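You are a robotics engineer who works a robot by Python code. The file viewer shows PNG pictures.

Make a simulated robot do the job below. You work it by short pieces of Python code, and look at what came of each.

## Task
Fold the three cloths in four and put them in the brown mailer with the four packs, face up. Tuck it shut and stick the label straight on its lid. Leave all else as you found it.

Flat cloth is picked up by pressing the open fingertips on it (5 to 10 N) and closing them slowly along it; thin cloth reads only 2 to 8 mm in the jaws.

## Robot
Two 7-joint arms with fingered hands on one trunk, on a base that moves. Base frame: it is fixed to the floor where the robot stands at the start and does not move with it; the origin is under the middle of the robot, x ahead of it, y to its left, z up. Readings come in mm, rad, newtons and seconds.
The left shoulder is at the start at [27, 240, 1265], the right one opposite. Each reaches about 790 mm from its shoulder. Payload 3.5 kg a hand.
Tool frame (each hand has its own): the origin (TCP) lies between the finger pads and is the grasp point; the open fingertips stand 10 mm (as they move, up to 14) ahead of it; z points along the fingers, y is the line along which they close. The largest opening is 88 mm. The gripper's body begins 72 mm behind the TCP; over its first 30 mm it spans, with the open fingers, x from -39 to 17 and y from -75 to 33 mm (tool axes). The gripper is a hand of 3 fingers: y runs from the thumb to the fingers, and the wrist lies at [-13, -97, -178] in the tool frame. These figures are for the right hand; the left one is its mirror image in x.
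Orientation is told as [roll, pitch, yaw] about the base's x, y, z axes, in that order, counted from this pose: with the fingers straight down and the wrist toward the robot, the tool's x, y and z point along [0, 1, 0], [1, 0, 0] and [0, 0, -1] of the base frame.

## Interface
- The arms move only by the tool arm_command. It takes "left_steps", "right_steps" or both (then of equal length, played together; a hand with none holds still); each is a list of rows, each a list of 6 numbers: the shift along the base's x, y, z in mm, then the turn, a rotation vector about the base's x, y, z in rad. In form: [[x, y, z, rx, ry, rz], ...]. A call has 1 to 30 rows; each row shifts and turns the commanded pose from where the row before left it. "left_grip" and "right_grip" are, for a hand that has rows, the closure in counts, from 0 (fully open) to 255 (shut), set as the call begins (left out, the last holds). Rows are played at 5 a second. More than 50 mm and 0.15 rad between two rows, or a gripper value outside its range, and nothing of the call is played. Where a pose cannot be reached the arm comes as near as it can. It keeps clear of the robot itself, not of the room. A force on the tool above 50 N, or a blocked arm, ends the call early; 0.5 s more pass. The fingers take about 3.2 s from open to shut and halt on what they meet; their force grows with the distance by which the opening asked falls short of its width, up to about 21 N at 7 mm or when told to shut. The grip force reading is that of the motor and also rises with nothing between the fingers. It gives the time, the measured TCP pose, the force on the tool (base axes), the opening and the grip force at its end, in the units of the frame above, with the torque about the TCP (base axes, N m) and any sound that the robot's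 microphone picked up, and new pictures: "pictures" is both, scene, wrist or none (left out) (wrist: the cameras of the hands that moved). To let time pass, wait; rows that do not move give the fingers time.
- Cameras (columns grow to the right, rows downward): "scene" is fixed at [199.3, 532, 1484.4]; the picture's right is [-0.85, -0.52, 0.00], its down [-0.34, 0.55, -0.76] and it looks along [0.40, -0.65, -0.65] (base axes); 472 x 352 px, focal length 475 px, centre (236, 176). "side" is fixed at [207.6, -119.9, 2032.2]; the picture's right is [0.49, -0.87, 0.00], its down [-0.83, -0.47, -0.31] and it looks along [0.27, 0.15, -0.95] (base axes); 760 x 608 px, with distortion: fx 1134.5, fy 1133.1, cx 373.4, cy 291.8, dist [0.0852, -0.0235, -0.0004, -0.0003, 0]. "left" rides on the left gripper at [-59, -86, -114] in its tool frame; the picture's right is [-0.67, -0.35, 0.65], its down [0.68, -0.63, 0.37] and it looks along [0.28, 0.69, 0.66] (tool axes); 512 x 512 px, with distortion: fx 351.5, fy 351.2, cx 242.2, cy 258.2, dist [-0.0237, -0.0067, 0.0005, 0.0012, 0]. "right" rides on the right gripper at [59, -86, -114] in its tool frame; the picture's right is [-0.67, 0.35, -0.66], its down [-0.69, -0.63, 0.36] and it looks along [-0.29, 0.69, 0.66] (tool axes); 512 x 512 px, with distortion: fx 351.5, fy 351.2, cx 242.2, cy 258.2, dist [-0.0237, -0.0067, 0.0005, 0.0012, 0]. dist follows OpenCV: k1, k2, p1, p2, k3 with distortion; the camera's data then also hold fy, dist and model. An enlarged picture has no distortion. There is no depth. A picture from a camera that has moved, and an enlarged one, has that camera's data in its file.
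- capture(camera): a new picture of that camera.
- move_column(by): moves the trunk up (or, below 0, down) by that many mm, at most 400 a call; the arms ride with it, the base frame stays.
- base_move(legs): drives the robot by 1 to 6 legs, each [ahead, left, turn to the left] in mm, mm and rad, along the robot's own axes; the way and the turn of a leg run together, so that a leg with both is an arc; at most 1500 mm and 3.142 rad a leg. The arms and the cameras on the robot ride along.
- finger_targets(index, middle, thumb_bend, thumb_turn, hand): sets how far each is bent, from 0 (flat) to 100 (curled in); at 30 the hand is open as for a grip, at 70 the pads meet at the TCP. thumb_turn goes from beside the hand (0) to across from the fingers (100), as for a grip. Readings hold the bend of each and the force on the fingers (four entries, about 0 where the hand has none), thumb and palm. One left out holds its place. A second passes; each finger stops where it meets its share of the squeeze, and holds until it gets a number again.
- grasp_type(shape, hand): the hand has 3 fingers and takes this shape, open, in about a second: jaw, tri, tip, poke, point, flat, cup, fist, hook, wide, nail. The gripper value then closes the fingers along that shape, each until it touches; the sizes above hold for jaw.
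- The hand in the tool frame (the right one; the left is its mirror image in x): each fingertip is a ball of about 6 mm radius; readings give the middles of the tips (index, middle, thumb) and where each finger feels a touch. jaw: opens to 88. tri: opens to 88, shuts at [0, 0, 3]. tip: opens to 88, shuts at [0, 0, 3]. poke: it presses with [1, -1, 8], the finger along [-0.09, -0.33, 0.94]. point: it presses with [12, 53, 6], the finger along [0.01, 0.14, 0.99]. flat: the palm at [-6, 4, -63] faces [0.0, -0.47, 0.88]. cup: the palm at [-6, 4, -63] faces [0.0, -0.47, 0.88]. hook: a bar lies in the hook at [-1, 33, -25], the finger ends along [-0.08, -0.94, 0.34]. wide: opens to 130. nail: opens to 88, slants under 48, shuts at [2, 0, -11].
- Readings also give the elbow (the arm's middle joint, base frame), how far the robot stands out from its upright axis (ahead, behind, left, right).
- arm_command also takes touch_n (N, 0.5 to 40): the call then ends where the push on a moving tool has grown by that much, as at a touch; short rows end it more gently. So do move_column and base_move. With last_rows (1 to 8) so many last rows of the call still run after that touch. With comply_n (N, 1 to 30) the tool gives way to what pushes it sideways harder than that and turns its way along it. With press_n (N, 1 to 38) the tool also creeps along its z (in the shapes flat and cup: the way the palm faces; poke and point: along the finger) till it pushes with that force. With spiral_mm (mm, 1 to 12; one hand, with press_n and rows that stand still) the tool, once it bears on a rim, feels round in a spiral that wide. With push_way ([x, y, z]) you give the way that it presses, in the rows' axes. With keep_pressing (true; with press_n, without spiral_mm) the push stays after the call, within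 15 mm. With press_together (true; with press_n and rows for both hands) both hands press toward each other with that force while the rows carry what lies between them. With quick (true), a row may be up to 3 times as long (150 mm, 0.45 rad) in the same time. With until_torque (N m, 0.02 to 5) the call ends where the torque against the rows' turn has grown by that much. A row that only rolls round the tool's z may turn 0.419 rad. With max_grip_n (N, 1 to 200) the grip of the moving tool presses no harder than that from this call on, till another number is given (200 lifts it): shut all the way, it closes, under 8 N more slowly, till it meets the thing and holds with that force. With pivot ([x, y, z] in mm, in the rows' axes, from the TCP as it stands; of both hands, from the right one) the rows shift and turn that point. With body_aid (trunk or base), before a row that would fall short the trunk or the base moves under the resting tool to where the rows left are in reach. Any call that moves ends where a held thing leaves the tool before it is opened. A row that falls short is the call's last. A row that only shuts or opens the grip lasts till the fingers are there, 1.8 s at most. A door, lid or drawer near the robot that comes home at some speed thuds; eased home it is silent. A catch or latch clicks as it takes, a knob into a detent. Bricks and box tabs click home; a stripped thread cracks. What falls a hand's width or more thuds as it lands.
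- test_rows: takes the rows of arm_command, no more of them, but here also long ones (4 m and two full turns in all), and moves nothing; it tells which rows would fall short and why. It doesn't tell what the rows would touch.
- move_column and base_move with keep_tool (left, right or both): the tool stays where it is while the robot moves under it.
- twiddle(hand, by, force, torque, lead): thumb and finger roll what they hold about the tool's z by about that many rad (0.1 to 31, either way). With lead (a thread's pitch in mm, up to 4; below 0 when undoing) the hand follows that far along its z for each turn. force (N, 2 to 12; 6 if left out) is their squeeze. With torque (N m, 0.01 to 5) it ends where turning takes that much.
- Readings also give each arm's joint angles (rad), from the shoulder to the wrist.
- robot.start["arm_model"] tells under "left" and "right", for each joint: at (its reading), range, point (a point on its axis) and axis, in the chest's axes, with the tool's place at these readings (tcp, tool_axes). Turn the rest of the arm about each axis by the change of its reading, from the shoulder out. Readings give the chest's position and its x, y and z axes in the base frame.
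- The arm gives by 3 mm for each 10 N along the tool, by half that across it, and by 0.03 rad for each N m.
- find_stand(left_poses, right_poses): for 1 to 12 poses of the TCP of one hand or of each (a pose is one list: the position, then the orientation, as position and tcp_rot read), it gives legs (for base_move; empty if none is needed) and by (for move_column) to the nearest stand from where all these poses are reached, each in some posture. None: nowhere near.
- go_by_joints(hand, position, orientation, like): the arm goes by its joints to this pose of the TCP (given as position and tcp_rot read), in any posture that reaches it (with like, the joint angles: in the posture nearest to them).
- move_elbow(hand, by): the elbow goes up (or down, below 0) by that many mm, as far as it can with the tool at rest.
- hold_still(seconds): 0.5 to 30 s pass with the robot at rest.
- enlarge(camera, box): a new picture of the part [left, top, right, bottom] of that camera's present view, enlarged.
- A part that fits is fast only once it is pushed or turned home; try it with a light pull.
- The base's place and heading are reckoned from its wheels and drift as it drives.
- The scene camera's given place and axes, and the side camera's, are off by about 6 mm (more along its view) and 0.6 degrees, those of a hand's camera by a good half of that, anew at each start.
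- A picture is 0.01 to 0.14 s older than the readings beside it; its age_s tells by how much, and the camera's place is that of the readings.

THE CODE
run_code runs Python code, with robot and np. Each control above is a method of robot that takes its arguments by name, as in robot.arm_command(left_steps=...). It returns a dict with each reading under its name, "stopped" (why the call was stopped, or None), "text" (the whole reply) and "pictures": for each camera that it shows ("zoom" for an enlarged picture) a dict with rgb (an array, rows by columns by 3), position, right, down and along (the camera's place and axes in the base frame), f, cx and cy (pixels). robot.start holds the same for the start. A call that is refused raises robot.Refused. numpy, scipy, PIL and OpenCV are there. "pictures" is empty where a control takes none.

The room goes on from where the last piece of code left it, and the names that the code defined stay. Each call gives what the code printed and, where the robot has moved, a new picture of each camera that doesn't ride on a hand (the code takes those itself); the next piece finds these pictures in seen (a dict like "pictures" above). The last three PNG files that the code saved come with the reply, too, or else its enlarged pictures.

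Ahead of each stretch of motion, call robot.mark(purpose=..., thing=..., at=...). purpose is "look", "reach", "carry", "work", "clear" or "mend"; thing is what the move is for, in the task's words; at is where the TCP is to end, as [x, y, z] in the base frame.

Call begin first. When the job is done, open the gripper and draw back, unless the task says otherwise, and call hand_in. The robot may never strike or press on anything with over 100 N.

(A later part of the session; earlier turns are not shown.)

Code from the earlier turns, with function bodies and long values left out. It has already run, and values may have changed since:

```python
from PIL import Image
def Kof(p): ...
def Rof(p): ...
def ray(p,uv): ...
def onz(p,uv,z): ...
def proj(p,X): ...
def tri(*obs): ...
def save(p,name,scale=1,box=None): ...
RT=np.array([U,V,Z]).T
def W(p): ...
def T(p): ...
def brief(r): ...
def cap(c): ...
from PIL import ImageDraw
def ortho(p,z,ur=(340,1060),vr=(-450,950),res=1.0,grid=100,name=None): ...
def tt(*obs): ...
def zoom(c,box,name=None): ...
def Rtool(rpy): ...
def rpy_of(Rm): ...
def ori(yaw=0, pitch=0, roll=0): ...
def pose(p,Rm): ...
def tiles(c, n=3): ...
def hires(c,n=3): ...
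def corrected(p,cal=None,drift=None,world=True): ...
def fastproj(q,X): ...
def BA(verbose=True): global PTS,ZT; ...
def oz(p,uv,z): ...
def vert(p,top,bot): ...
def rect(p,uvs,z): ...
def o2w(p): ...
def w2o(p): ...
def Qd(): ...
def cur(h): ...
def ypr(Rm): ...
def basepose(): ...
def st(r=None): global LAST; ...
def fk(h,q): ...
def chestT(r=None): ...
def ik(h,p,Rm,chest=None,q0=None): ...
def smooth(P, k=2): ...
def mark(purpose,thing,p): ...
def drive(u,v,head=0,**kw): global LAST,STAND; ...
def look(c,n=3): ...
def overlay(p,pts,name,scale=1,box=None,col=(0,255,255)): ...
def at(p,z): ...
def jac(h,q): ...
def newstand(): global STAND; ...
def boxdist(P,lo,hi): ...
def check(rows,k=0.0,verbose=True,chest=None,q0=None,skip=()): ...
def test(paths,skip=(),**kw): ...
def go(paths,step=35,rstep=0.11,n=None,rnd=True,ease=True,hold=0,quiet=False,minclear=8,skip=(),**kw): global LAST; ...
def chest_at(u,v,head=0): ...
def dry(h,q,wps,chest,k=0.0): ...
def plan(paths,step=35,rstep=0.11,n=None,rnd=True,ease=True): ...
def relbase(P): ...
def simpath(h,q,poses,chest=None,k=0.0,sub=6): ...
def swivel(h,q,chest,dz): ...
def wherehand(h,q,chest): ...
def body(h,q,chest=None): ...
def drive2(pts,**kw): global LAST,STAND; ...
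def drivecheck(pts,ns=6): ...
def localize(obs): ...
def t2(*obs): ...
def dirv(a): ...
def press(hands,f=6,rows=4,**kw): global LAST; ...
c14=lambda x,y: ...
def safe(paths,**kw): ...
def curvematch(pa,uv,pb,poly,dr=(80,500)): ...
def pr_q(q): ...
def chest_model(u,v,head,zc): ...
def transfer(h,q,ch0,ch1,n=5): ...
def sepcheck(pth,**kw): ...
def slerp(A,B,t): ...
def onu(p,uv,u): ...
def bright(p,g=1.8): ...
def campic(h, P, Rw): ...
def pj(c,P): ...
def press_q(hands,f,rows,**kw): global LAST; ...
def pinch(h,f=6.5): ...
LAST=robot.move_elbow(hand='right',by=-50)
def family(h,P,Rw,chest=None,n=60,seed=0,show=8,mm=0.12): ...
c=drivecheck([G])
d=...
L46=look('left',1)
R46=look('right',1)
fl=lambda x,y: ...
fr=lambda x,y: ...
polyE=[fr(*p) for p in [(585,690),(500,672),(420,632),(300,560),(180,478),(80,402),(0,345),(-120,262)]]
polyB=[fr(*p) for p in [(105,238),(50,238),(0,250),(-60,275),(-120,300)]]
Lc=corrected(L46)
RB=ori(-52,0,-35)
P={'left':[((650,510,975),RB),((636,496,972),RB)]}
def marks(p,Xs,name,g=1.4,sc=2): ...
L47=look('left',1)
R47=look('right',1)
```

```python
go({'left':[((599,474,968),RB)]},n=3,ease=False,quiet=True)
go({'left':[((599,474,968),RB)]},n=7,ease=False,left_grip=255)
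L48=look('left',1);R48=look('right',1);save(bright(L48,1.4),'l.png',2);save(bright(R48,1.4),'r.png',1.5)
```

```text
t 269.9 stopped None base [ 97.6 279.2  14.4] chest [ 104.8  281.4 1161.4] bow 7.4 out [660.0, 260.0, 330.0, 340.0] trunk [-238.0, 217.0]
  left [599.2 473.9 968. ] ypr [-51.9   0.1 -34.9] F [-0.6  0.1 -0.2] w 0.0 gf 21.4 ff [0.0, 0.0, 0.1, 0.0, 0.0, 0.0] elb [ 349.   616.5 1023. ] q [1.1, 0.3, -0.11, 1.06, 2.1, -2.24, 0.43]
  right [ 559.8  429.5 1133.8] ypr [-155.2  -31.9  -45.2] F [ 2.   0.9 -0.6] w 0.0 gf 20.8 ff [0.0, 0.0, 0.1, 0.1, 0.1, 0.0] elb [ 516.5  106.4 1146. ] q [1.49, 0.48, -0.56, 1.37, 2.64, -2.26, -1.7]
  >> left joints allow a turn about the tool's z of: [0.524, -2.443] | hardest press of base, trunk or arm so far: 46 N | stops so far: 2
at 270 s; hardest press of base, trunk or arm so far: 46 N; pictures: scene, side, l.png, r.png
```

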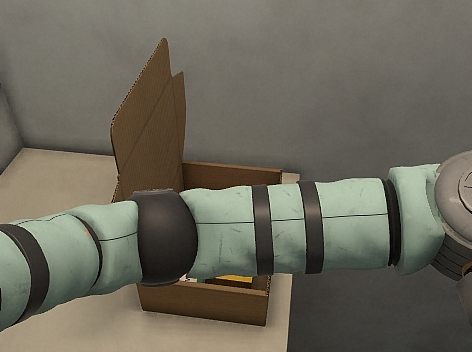

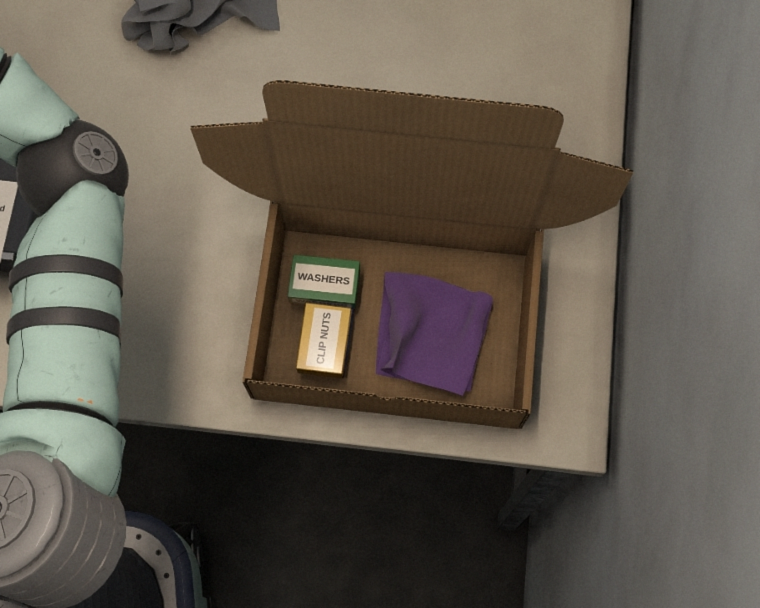

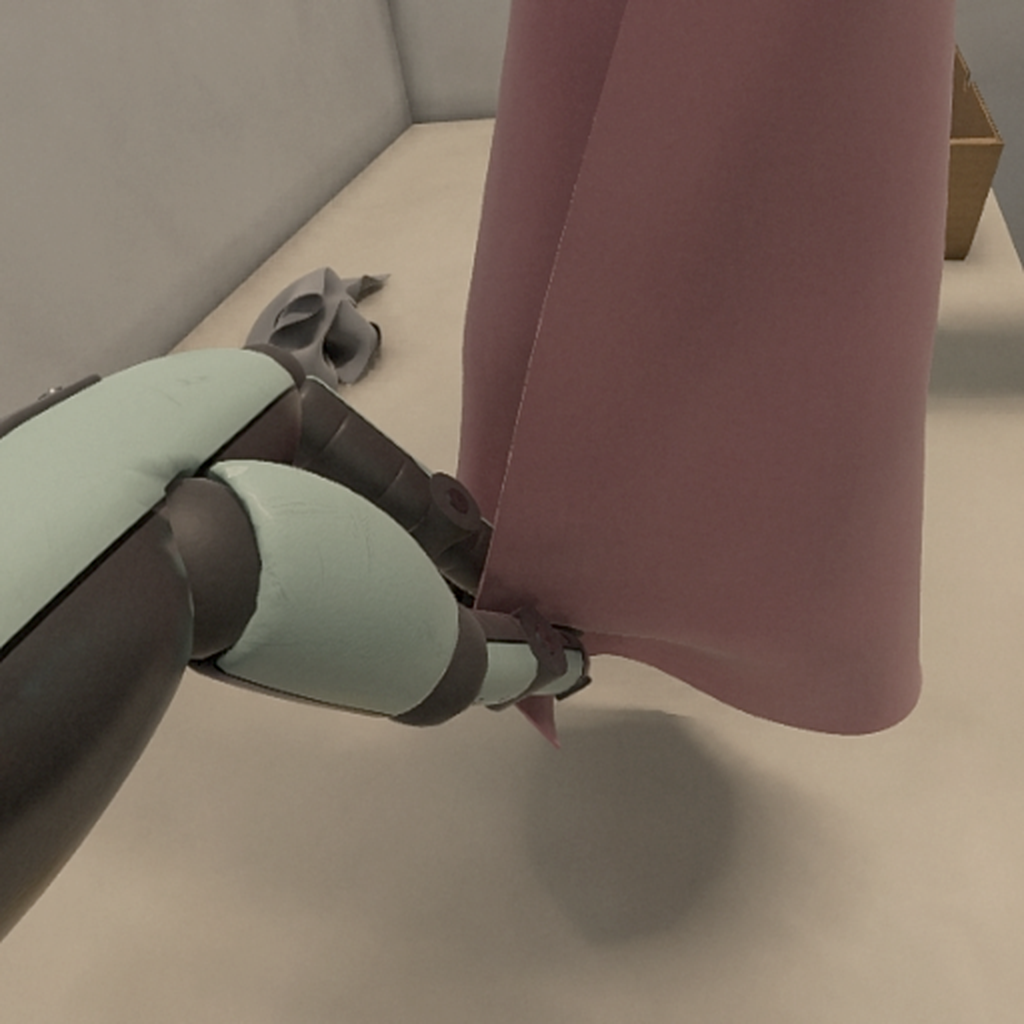

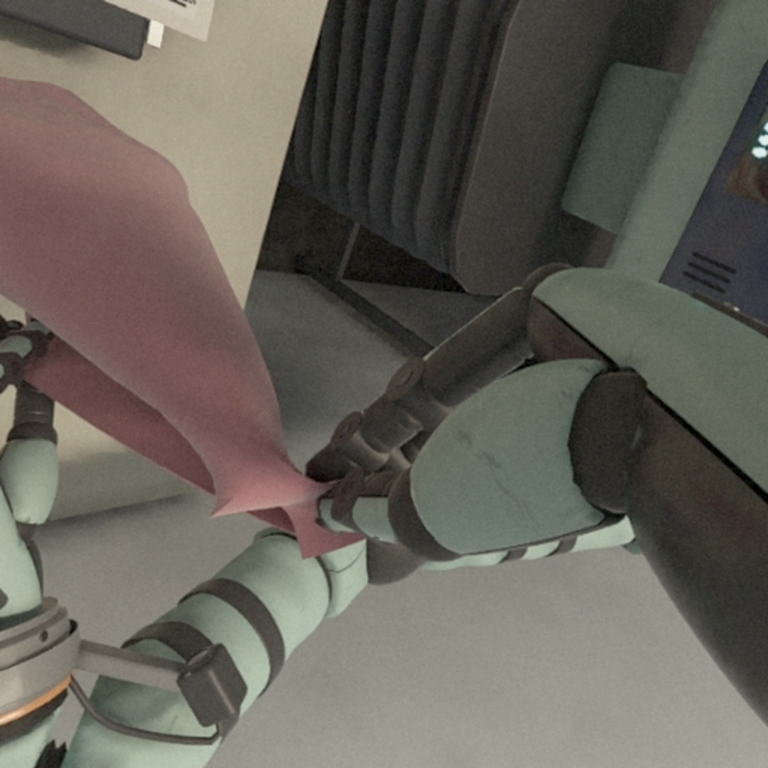

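```python
def spread(pr1,e1,L,Rl1,Rr1,n=4,zdelay=2):
    pl0,Rl0=cur('left');pr0,Rr0=cur('right');e0=pl0-pr0;L0=np.linalg.norm(e0);e0/=L0;e1=np.array(e1,float);om=np.arccos(e0@e1);Pl=[];Pr=[]
    for t in np.linspace(0,1,n+1)[1:]:
        e=(np.sin((1-t)*om)*e0+np.sin(t*om)*e1)/np.sin(om)
        p=pr0+(np.array(pr1)-pr0)*[t,t,t**zdelay];Pr.append((p,slerp(Rr0,Rr1,t)));Pl.append((p+e*(L0+(L-L0)*t-6*np.sin(np.pi*t)),slerp(Rl0,Rl1,t)))
    return {'left':Pl,'right':Pr}
P=spread((665,450,1060),(0,1,0),176,ori(0,5,20),ori(125,-5,-50))
print([np.round(p) for p,_ in P['left']]);test(P)
```

```text
[array([619., 529., 990.]), array([ 636.,  574., 1014.]), array([ 652.,  607., 1038.]), array([ 665.,  626., 1060.])]
15 rows: every row is in reach
  chk left {'wallL': (46, 'upper')} elbow end [ 342.3  667.3 1049.7] err 0.2 limits {}
  chk right {'wingL': (53, 'upper')} elbow end [ 493.3   90.1 1042.6] err 0.1 limits {}
at 272 s; hardest press of base, trunk or arm so far: 46 N; pictures: scene, side
```

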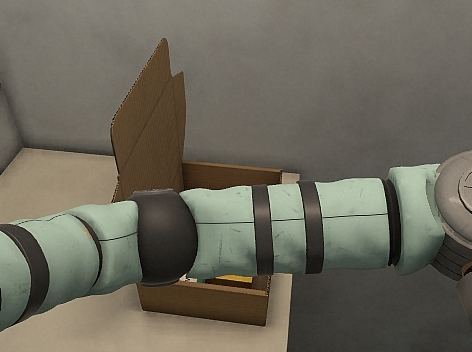

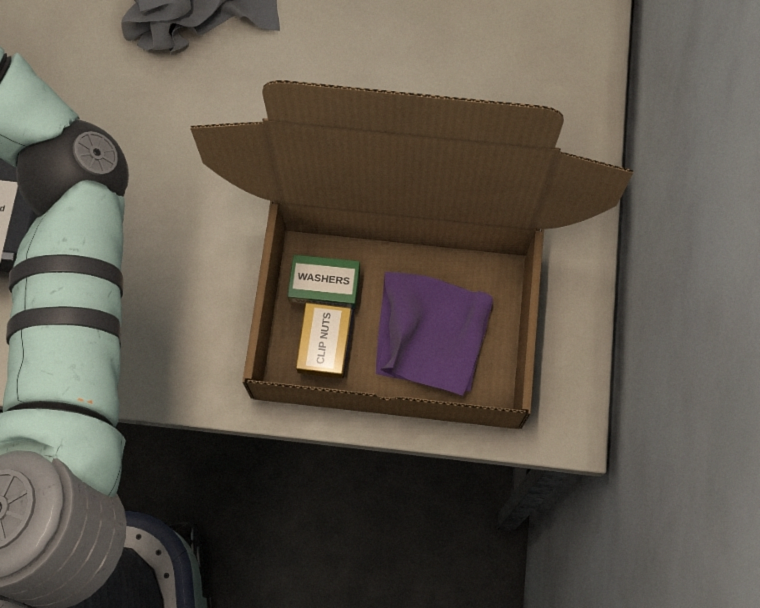

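```python
ql=LAST['left_joint angles'];ch=chestT()
for dz in(-20,-30,-40): 
    q2=swivel('left',ql,ch,dz);wherehand('left',q2,ch);q3=dry('left',q2,P['left'],ch);print(np.round(q3,2))
sepcheck(P)
```

```text
left tcp [597.8 473.5 969.9] ypr [-51.8   0.1 -34.8] elbow [ 357.   582.3 1013.7]
  left {} elbows [[353.0, 601.0, 1015.0], [351.0, 612.0, 1017.0], [349.0, 620.0, 1020.0], [351.0, 624.0, 1024.0]] err 0.3 lim {}
[ 1.1  0.3 -0.1  1.6  0.8 -2.1  0.7]
    left tcp [597.8 473.5 969.9] ypr [-51.8   0.1 -34.8] elbow [ 357.   582.3 1013.7]
  left {} elbows [[353.0, 601.0, 1015.0], [351.0, 612.0, 1017.0], [349.0, 620.0, 1020.0], [351.0, 624.0, 1024.0]] err 0.3 lim {}
[ 1.1  0.3 -0.1  1.6  0.8 -2.1  0.7]
    left tcp [597.8 473.5 969.9] ypr [-51.8   0.1 -34.8] elbow [ 357.   582.3 1013.7]
  left {} elbows [[353.0, 601.0, 1015.0], [351.0, 612.0, 1017.0], [349.0, 620.0, 1020.0], [351.0, 624.0, 1024.0]] err 0.3 lim {}
[ 1.1  0.3 -0.1  1.6  0.8 -2.1  0.7]
sep [174. 172. 171. 170. 169. 169. 168. 168. 169. 169. 170. 171. 172. 174. 176.]
at 272 s; hardest press of base, trunk or arm so far: 46 N; pictures: none, as the robot has not moved
```

```python
mark('work','pink cloth',(665,450,1060))
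LAST=robot.move_elbow(hand='left',by=-12);st()
P=spread((665,450,1060),(0,1,0),176,ori(0,5,20),ori(125,-5,-50))
go(P,minclear=40,hold=2)
L49=look('left',1);R49=look('right',1);save(bright(L49,1.4),'l.png',1.8);save(bright(R49,1.4),'r.png',1.8)
```

```text
t 272.7 stopped None base [ 97.6 279.2  14.4] chest [ 104.5  280.7 1162.4] bow 7.3 out [660.0, 260.0, 300.0, 340.0] trunk [-238.0, 217.0]
  left [599.3 473.1 968.5] ypr [-51.9   0.1 -35. ] F [-0.7  0.5  0.2] w 0.0 gf 21.3 ff [0.1, 0.0, 0.0, 0.0, 0.0, 0.0] elb [ 353.8  588.6 1017. ] q [1.1, 0.18, 0.1, 1.06, 2.03, -2.44, 0.52]
  right [ 559.9  429.2 1133.8] ypr [-155.2  -31.9  -45.2] F [ 0.7  2.4 -2.2] w 0.0 gf 21.1 ff [0.0, 0.0, 0.0, 0.0, 0.0, 0.0] elb [ 515.4  109.  1143. ] q [1.48, 0.46, -0.55, 1.37, 2.64, -2.29, -1.69]
  >> hardest press of base, trunk or arm so far: 46 N | stops so far: 2
t 276.5 stopped None base [ 97.6 279.2  14.4] chest [ 104.6  281.4 1161.4] bow 7.4 out [670.0, 260.0, 360.0, 350.0] trunk [-238.0, 217.0]
  left [ 664.6  626.7 1060.3] ypr [-0.2  4.7 20.2] F [-0.4 -0.4 -1.1] w 0.0 gf 20.6 ff [0.0, 0.1, 0.0, 0.0, 0.1, 0.1] elb [ 345.6  639.6 1034. ] q [1.11, 0.39, -0.16, 1.57, 0.93, -2.14, 0.76]
  right [ 664.8  450.2 1059.9] ypr [125.1  -5.  -50.2] F [2.  1.9 1.3] w 0.0 gf 21.4 ff [0.1, 0.1, 0.1, 0.0, 0.0, 0.1] elb [ 488.3   93.1 1039. ] q [1.14, 0.37, -0.43, 1.56, 1.5, -1.48, -0.91]
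  >> left joints allow a turn about the tool's z of: [1.571, -2.094] | right joints allow a turn about the tool's z of: [1.396, -4.712] | hardest press of base, trunk or arm so far: 46 N | stops so far: 2
at 277 s; hardest press of base, trunk or arm so far: 46 N; pictures: scene, side, l.png, r.png
```

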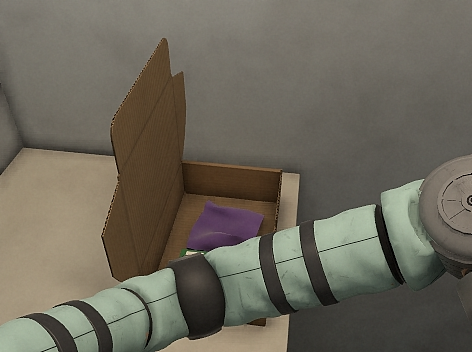

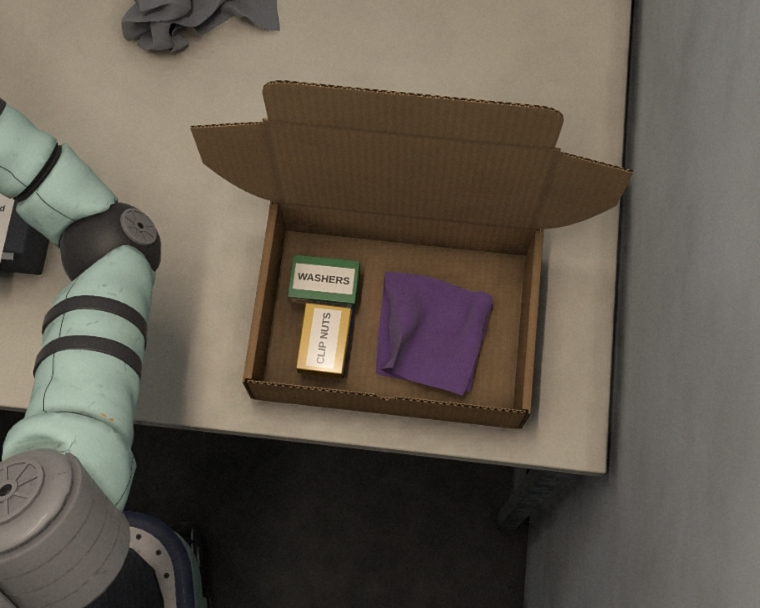

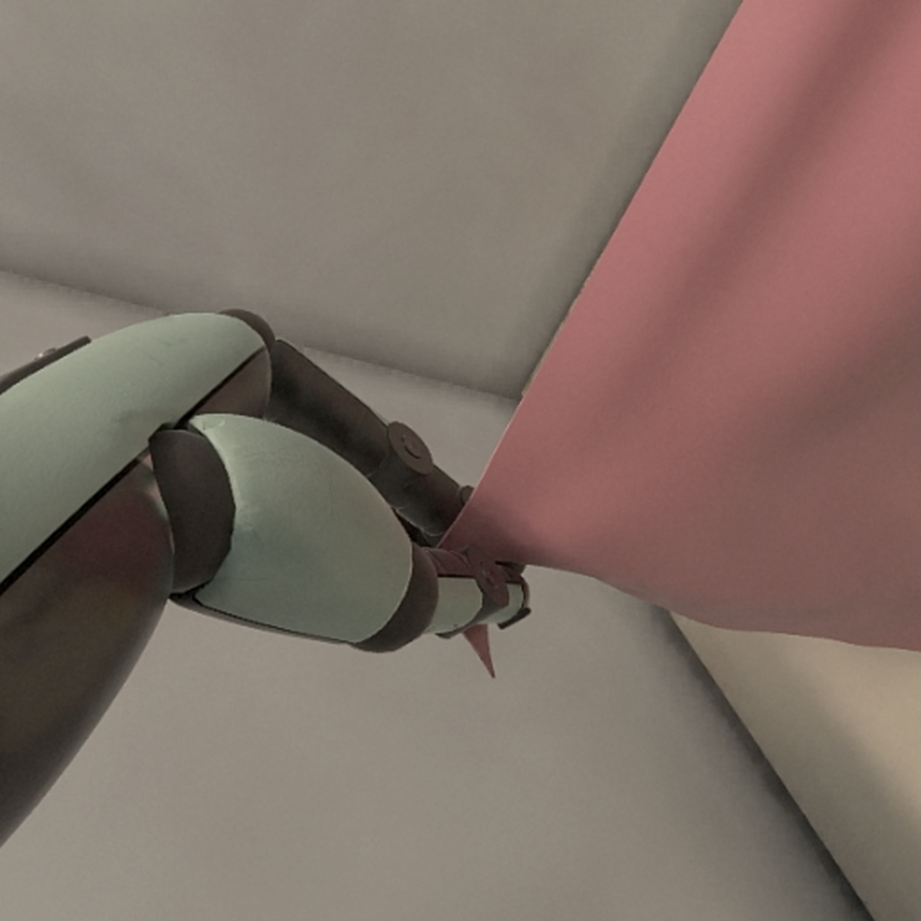

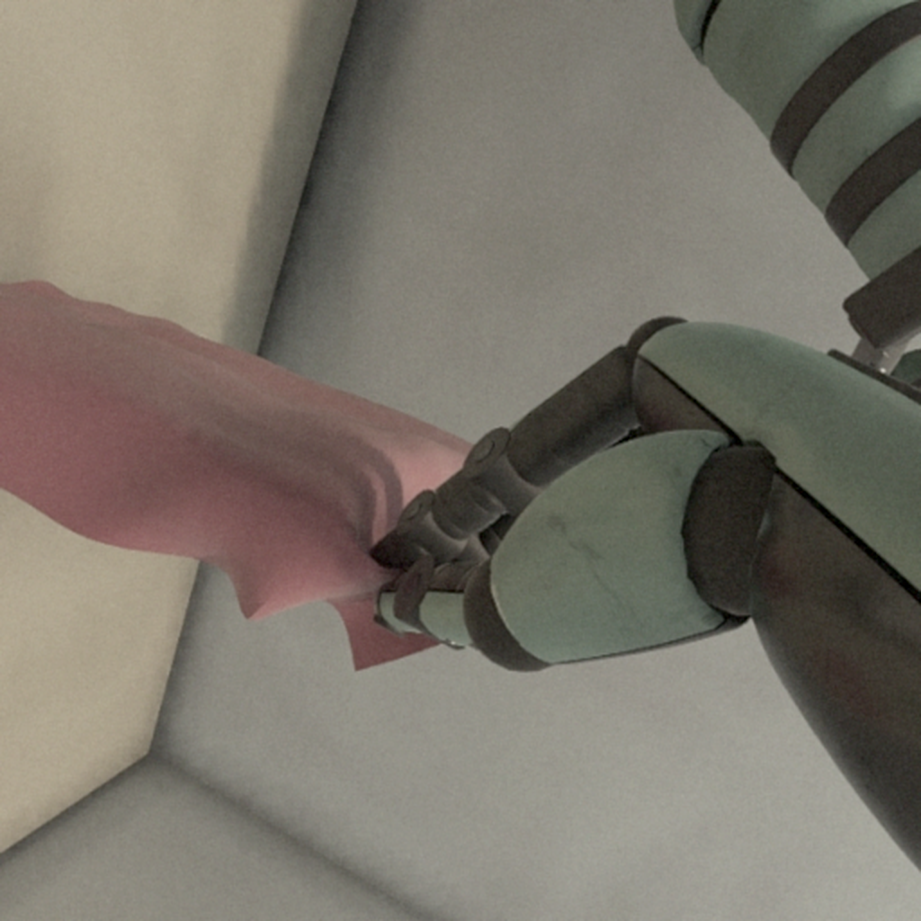

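```python
Lc=corrected(L49);Rc=corrected(R49)
for uv in [(440,545),(520,400),(620,225),(743,0)]: print('top',onu(L49,np.array(uv)/1.8,667))
for uv in [(530,563),(600,580),(700,622),(800,635),(920,650)]: print('side',onu(L49,np.array(uv)/1.8,667))
for uv in [(250,618),(210,562),(100,543),(0,490),(0,283),(150,320),(260,358),(470,443)]: print('R',onu(R49,np.array(uv)/1.8,667))
print(T(Rc['position']),T(Lc['position']))
```

```text
top [ 667.   621.2 1073.8]
top [ 667.   582.6 1074.3]
top [ 667.   547.7 1074. ]
top [ 667.   514.6 1074.6]
side [ 667.   623.6 1047.9]
side [ 667.   626.9 1023.4]
side [667.  640.3 973.1]
side [667.  643.8 917.9]
side [667.  649.5 825.4]
R [ 667.   412.  1046.3]
R [ 667.   424.  1027.9]
R [ 667.   411.5 1011.4]
R [667.  411.8 983.3]
R [667.  651.9 655.5]
R [667.  745.2 706.5]
R [667.  760.3 806.6]
R [ 667.   723.2 1001.1]
[ 611.   318.6 1095.9] [ 575.   539.2 1140.9]
at 277 s; hardest press of base, trunk or arm so far: 46 N; pictures: none, as the robot has not moved
```

```python
ql=LAST['left_joint angles'];qr=LAST['right_joint angles'];ch=chestT()
def both(seq):
    return {'left':[((u+dl,vl,z+dz),Rl) for u,z,dl,dz,vl,vr,Rl,Rr in seq],'right':[((u,vr,z),Rr) for u,z,dl,dz,vl,vr,Rl,Rr in seq]}
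S1=[(730,1052,0,0,630,449,ori(0,10,20),ori(125,-5,-52))]
S2=[(705,1010,0,0,630,449,ori(0,5,20),ori(122,-5,-50)),(665,968,0,0,630,449,ori(0,0,20),ori(120,-5,-47)),(560,960,0,0,630,449,ori(0,-10,20),ori(115,-5,-40)),(500,905,0,0,630,449,ori(0,-20,20),ori(108,-5,-30))]
S3=[(545,885,0,0,630,449,ori(0,-25,15),ori(102,-5,-18)),(585,855,0,0,630,449,ori(0,-30,10),ori(96,-5,-8)),(605,822,0,0,630,449,ori(0,-30,5),ori(92,-5,0))]
P=both(S1+S2+S3)
for dz in(0,-15,-25):
    q=swivel('left',ql,ch,dz) if dz else ql
    wherehand('left',q,ch);print(np.round(dry('left',q,P['left'],ch),2))
print(np.round(dry('right',qr,P['right'],ch),2))
```

```text
left tcp [ 663.   625.9 1062.5] ypr [-0.2  4.8 20.2] elbow [ 347.7  640.7 1033.2]
  left {} elbows [[362.0, 638.0, 1061.0], [348.0, 641.0, 1035.0], [325.0, 646.0, 1001.0], [289.0, 627.0, 950.0], [253.0, 579.0, 908.0], [285.0, 601.0, 937.0], [316.0, 612.0, 970.0], [326.0, 615.0, 984.0]] err 0.3 lim {6: np.float64(0.03)}
[ 1.   0.3 -0.1  1.   1.  -2.1  0.6]
    left tcp [ 663.   625.9 1062.5] ypr [-0.2  4.8 20.2] elbow [ 352.7  611.7 1021. ]
  left {} elbows [[365.0, 620.0, 1051.0], [351.0, 621.0, 1024.0], [327.0, 621.0, 988.0], [294.0, 583.0, 939.0], [257.0, 552.0, 906.0], [289.0, 573.0, 932.0], [318.0, 592.0, 965.0], [328.0, 601.0, 980.0]] err 0.3 lim {6: np.float64(0.09)}
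[ 0.9  0.2 -0.   1.   0.9 -2.1  0.6]
    left tcp [ 663.   625.9 1062.5] ypr [-0.2  4.8 20.2] elbow [ 359.1  566.5 1012.3]
  left {} elbows [[369.0, 588.0, 1039.0], [355.0, 585.0, 1012.0], [331.0, 579.0, 977.0], [302.0, 531.0, 938.0], [264.0, 507.0, 910.0], [297.0, 526.0, 934.0], [325.0, 552.0, 963.0], [333.0, 569.0, 976.0]] err 0.3 lim {}
[ 1.   0.1  0.2  1.   0.7 -2.1  0.5]
  right {'disp': (47, 'cam')} elbows [[495.0, 113.0, 1055.0], [481.0, 103.0, 1022.0], [462.0, 93.0, 990.0], [442.0, 90.0, 964.0], [411.0, 98.0, 934.0], [427.0, 114.0, 952.0], [436.0, 131.0, 967.0], [440.0, 147.0, 977.0]] err 0.3 lim {}
[ 1.   0.1 -0.5  1.1  1.3 -1.6 -0.2]
at 277 s; hardest press of base, trunk or arm so far: 46 N; pictures: none, as the robot has not moved
```

```python
S=[(730,1052,0,0,630,449,ori(0,12,18),ori(125,-5,-52)),(712,1010,0,0,630,449,ori(0,8,16),ori(122,-5,-50)),(670,968,0,0,630,449,ori(0,4,14),ori(120,-5,-47)),(610,960,0,0,630,449,ori(0,0,12),ori(117,-5,-44))]
P=both(S);test(P,step=25);sepcheck(P,step=25)
go(P,step=25,minclear=40)
L50=look('left',1);R50=look('right',1);save(bright(L50,1.4),'l.png',1.8);save(bright(R50,1.4),'r.png',1.8)
```

```text
10 rows: every row is in reach
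  chk left {'wallL': (58, 'upper')} elbow end [287.2 657.9 966.9] err 0.2 limits {}
  chk right {} elbow end [448.6  86.6 971.3] err 0.2 limits {}
sep [177. 179. 181. 181. 181. 181. 181. 181. 181. 181.]
t 280.5 stopped None base [ 97.6 279.2  14.4] chest [ 103.6  281.6 1161.6] bow 7.3 out [620.0, 260.0, 380.0, 340.0] trunk [-238.0, 217.0]
  left [609.9 629.8 959.1] ypr [ 0.3  0.1 11.8] F [ 0.5 -2.7  0.2] w 0.0 gf 20.8 ff [0.0, 0.1, 0.0, 0.0, 0.0, 0.0] elb [285.3 653.6 965. ] q [0.82, 0.4, -0.13, 1.74, 1.0, -2.09, 0.79]
  right [610.  449.5 960.1] ypr [116.9  -5.2 -44.2] F [3.8 2.9 0.3] w 0.0 gf 21.1 ff [0.1, 0.0, 0.0, 0.0, 0.2, 0.0] elb [446.7  86.5 973. ] q [0.92, 0.3, -0.55, 1.74, 1.2, -1.46, -0.66]
  >> left joints allow a turn about the tool's z of: [2.094, -2.269] | right joints allow a turn about the tool's z of: [1.047, -4.538] | hardest press of base, trunk or arm so far: 46 N | stops so far: 2
at 281 s; hardest press of base, trunk or arm so far: 46 N; pictures: scene, side, l.png, r.png
```

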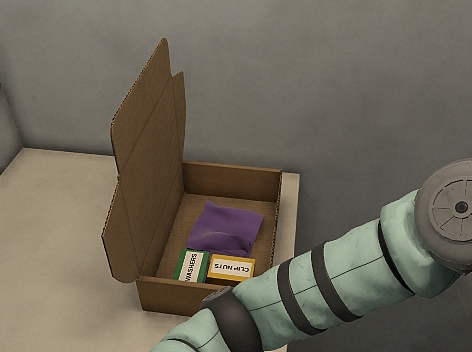

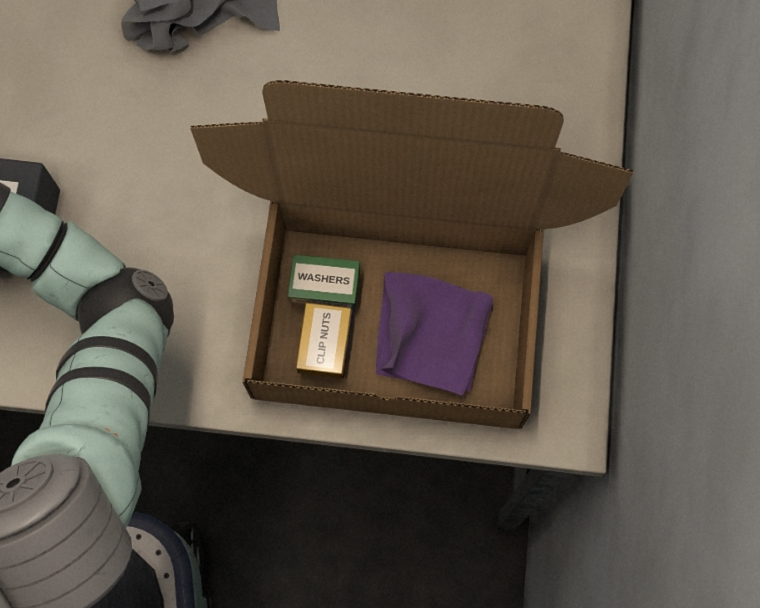

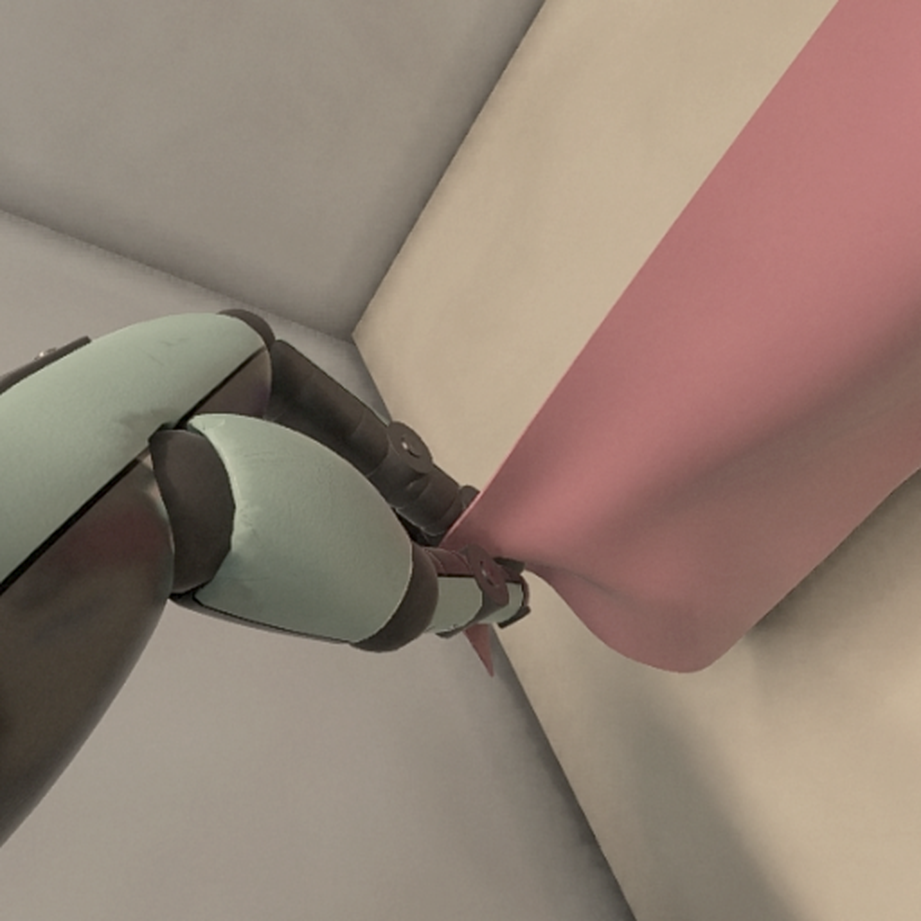

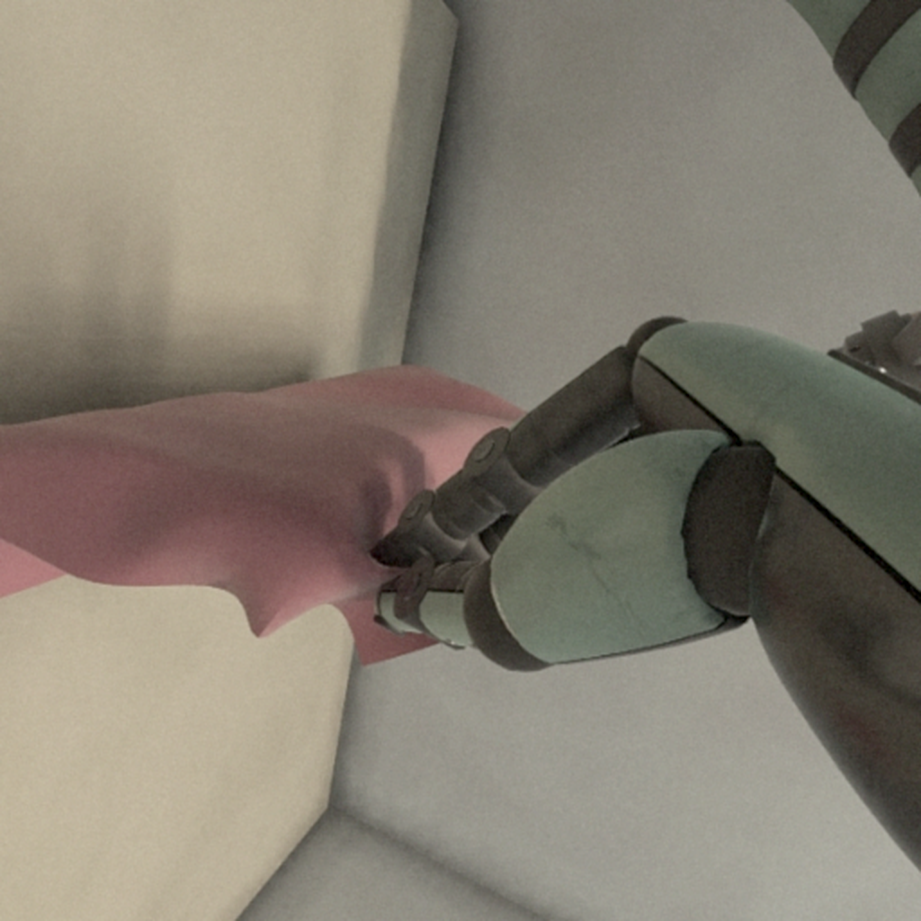

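```python
Rc=corrected(R50);print([oz(Rc,np.array(uv)/1.8,807) for uv in[(0,595),(65,575),(0,425),(240,393)]])
Lc=corrected(L50);print([oz(Lc,np.array(uv)/1.8,807) for uv in[(920,465),(755,625)]])
S=[(555,953,0,0,630,449,ori(0,-3,11),ori(113,-5,-38)),(503,903,0,0,630,449,ori(0,-8,10),ori(106,-5,-26))]
P=both(S)
ql=LAST['left_joint angles'];ch=chestT()
for dz in(0,-15,-25):
    q=swivel('left',ql,ch,dz) if dz else ql
    wherehand('left',q,ch);print(np.round(dry('left',q,P['left'],ch),2))
```

```text
[array([676.5, 456.2, 807. ]), array([678.8, 481.8, 807. ]), array([613.8, 458.3, 807. ]), array([616. , 576.6, 807. ])]
[array([620. , 558.7, 807. ]), array([616.8, 639.3, 807. ])]
    left tcp [608.5 629.2 961.6] ypr [ 0.2  0.2 11.9] elbow [286.9 654.  964.9]
  left {} elbows [[260.0, 654.0, 942.0], [212.0, 652.0, 912.0]] err 0.2 lim {}
[ 0.5  0.4 -0.1  2.   1.2 -2.4  0.9]
    left tcp [608.5 629.2 961.6] ypr [ 0.2  0.2 11.9] elbow [292.1 622.9 952.6]
  left {} elbows [[268.0, 610.0, 928.0], [221.0, 602.0, 897.0]] err 0.3 lim {}
[ 0.5  0.2  0.1  2.   1.1 -2.4  0.8]
    left tcp [608.5 629.2 961.6] ypr [ 0.2  0.2 11.9] elbow [300.7 575.5 944.2]
  left {} elbows [[281.0, 552.0, 924.0], [237.0, 538.0, 894.0]] err 0.2 lim {}
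[ 0.6 -0.   0.2  2.   0.8 -2.5  0.5]
at 281 s; hardest press of base, trunk or arm so far: 46 N; pictures: none, as the robot has not moved
```

```python
LAST=robot.move_elbow(hand='left',by=-12)
mark('work','pink cloth',(503,449,903))
test(P,step=25)
go(P,step=25,minclear=25)
L51=look('left',1);R51=look('right',1);save(bright(L51,1.4),'l.png',1.8);save(bright(R51,1.4),'r.png',1.8)
Lc=corrected(L51);Rc=corrected(R51)
a=ortho(Lc,807,(440,760),(340,720),0.55,50);b=ortho(Rc,807,(440,760),(340,720),0.55,50)
save(bright({'rgb':np.hstack([a,b])},1.3),'o.png')
```

```text
7 rows: every row is in reach
  chk left {} elbow end [218.7 613.7 899.3] err 0.1 limits {}
  chk right {} elbow end [414.4 103.8 939.2] err 0.2 limits {}
t 283.7 stopped None base [ 97.6 279.2  14.4] chest [ 103.4  281.3 1161.8] bow 7.3 out [530.0, 260.0, 350.0, 320.0] trunk [-238.0, 217.0]
  left [502.3 630.3 903.3] ypr [ 0.  -8.2 10.2] F [-0.2 -5.3  0. ] w 0.0 gf 21.1 ff [0.0, 0.0, 0.0, 0.1, 0.0, 0.1] elb [218.1 611.  899. ] q [0.53, 0.23, 0.03, 2.05, 1.1, -2.45, 0.82]
  right [503.  449.5 903.3] ypr [106.   -4.9 -25.9] F [2.7 4.3 2.1] w 0.0 gf 21.2 ff [0.1, 0.1, 0.1, 0.0, 0.0, 0.1] elb [418.7 100.2 944. ] q [0.83, 0.22, -0.72, 1.9, 1.16, -1.74, -0.03]
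  >> left joints allow a turn about the tool's z of: [2.269, -1.571] | right joints allow a turn about the tool's z of: [1.222, -2.269] | hardest press of base, trunk or arm so far: 46 N | stops so far: 2
at 284 s; hardest press of base, trunk or arm so far: 46 N; pictures: scene, side, l.png, r.png, o.png
```

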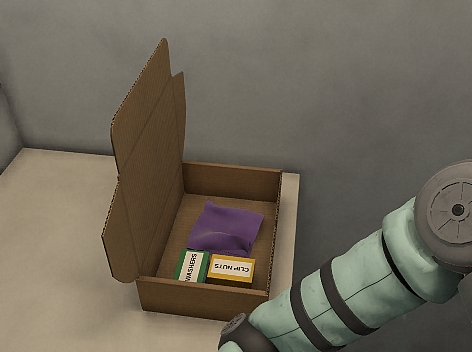

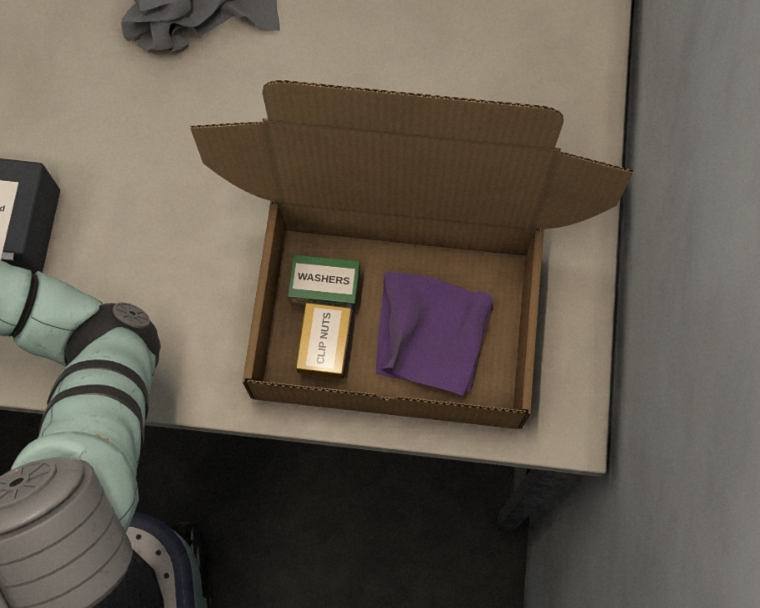

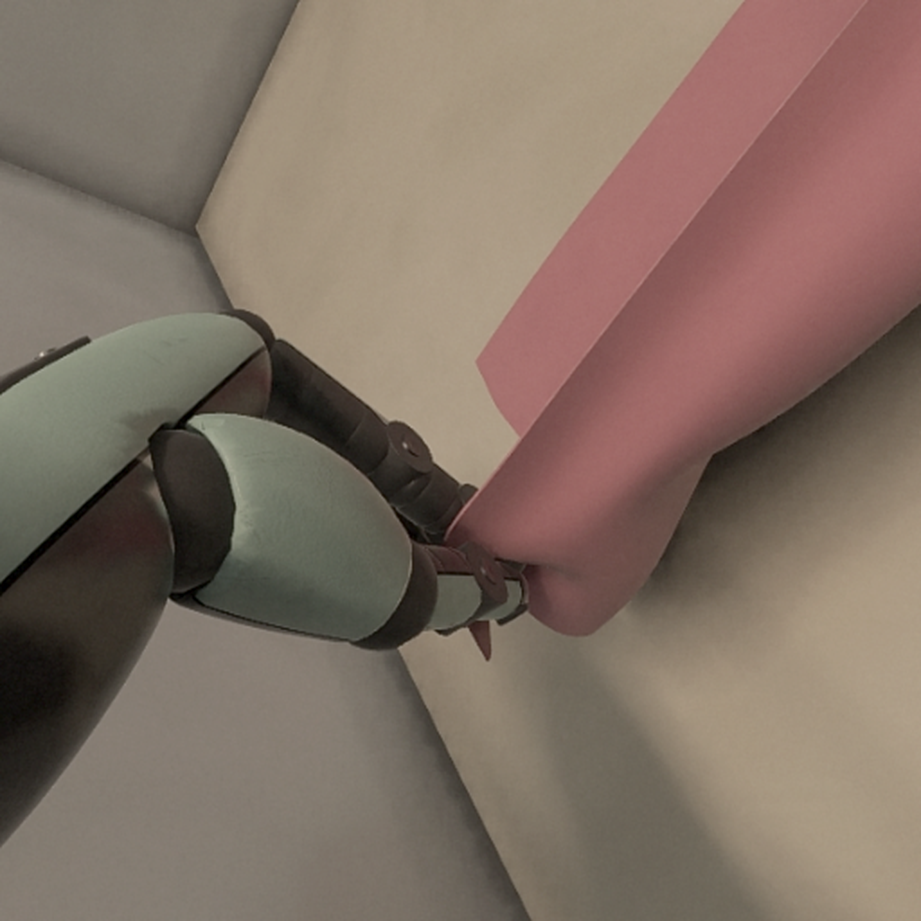

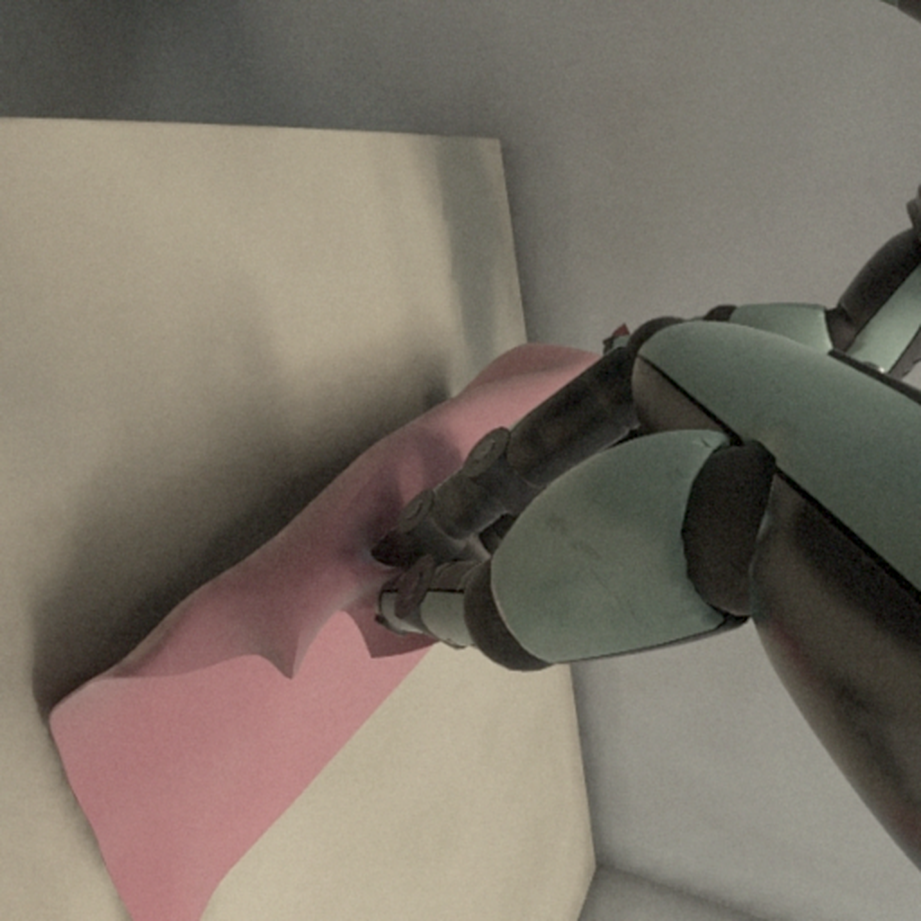

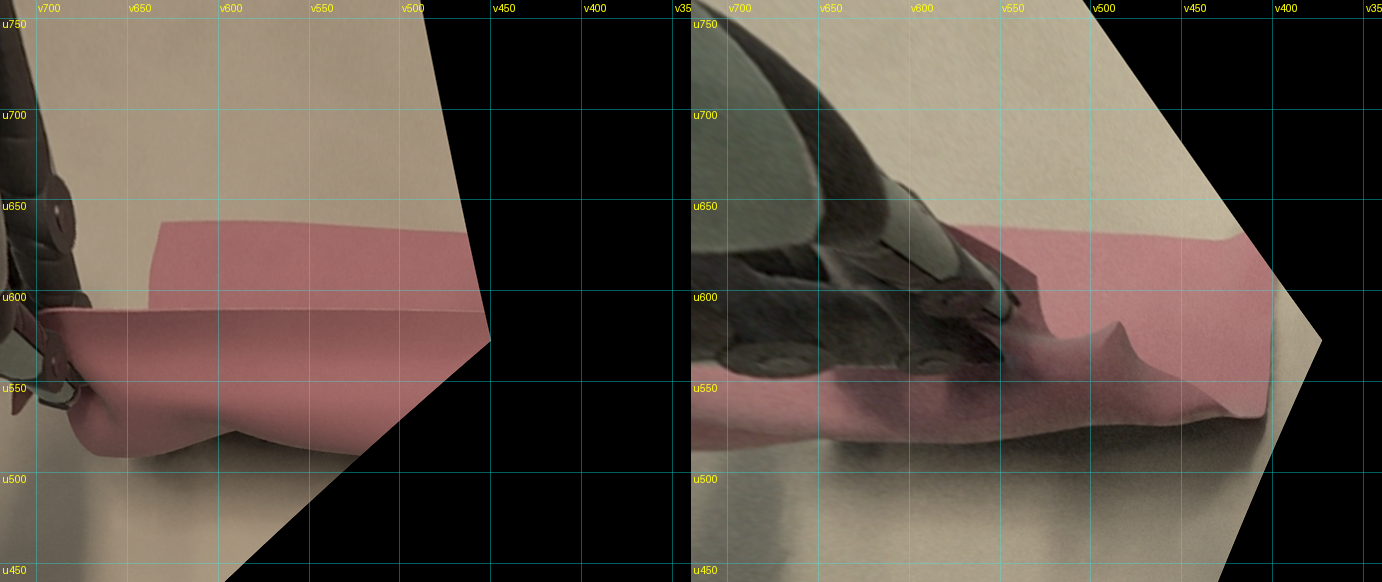

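```python
S=[(492,893,2,0,626,448,ori(0,-8,10),ori(104,-5,-24)),(535,892,3,0,624,446,ori(0,-14,9),ori(100,-5,-16)),(582,865,3,0,621,443,ori(0,-24,7),ori(96,-6,-7)),(613,824,3,0,619,441,ori(0,-30,5),ori(92,-8,0))]
P=both(S);test(P,step=22);sepcheck(P,step=22)
mark('work','pink cloth',(613,441,824))
go(P,step=22,minclear=10)
L52=look('left',1);R52=look('right',1);save(bright(L52,1.4),'l.png',1.8);save(bright(R52,1.4),'r.png',1.8)
Lc=corrected(L52);Rc=corrected(R52)
a=ortho(Lc,808,(440,760),(340,720),0.55,50);b=ortho(Rc,808,(440,760),(340,720),0.55,50)
save(bright({'rgb':np.hstack([a,b])},1.3),'o.png')
```

```text
9 rows: every row is in reach
  chk left {} elbow end [335.9 605.1 994.2] err 0.2 limits {}
  chk right {'disp': (50, 'palm')} elbow end [446.7 149.  989. ] err 0.1 limits {}
sep [179. 178. 178. 178. 178. 178. 178. 178. 178.]
t 286.0 stopped None base [ 97.6 279.2  14.4] chest [ 105.   281.7 1161.1] bow 7.4 out [660.0, 260.0, 320.0, 310.0] trunk [-238.0, 217.0]
  left [616.8 618.4 823.1] ypr [ -0.1 -30.3   4.8] F [-1.6 -3.1  0.6] w 0.0 gf 21.0 ff [0.0, 0.1, 0.0, 0.0, 0.0, 0.1] elb [333.9 603.3 992. ] q [1.0, 0.23, -0.1, 0.98, 0.97, -2.06, 0.63]
  right [612.5 441.6 823.9] ypr [92.1 -7.9  0.3] F [-1.2  2.3 -0.4] w 0.0 gf 20.8 ff [0.0, 0.0, 0.0, 0.0, 0.1, 0.0] elb [457.4 136.2 999. ] q [1.07, 0.2, -0.66, 1.09, 1.46, -1.53, -0.17]
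  >> left joints allow a turn about the tool's z of: [0.698, -1.222] | right joints allow a turn about the tool's z of: [1.92, -0.524] | hardest press of base, trunk or arm so far: 46 N | stops so far: 2
at 286 s; hardest press of base, trunk or arm so far: 46 N; pictures: scene, side, l.png, r.png, o.png
```

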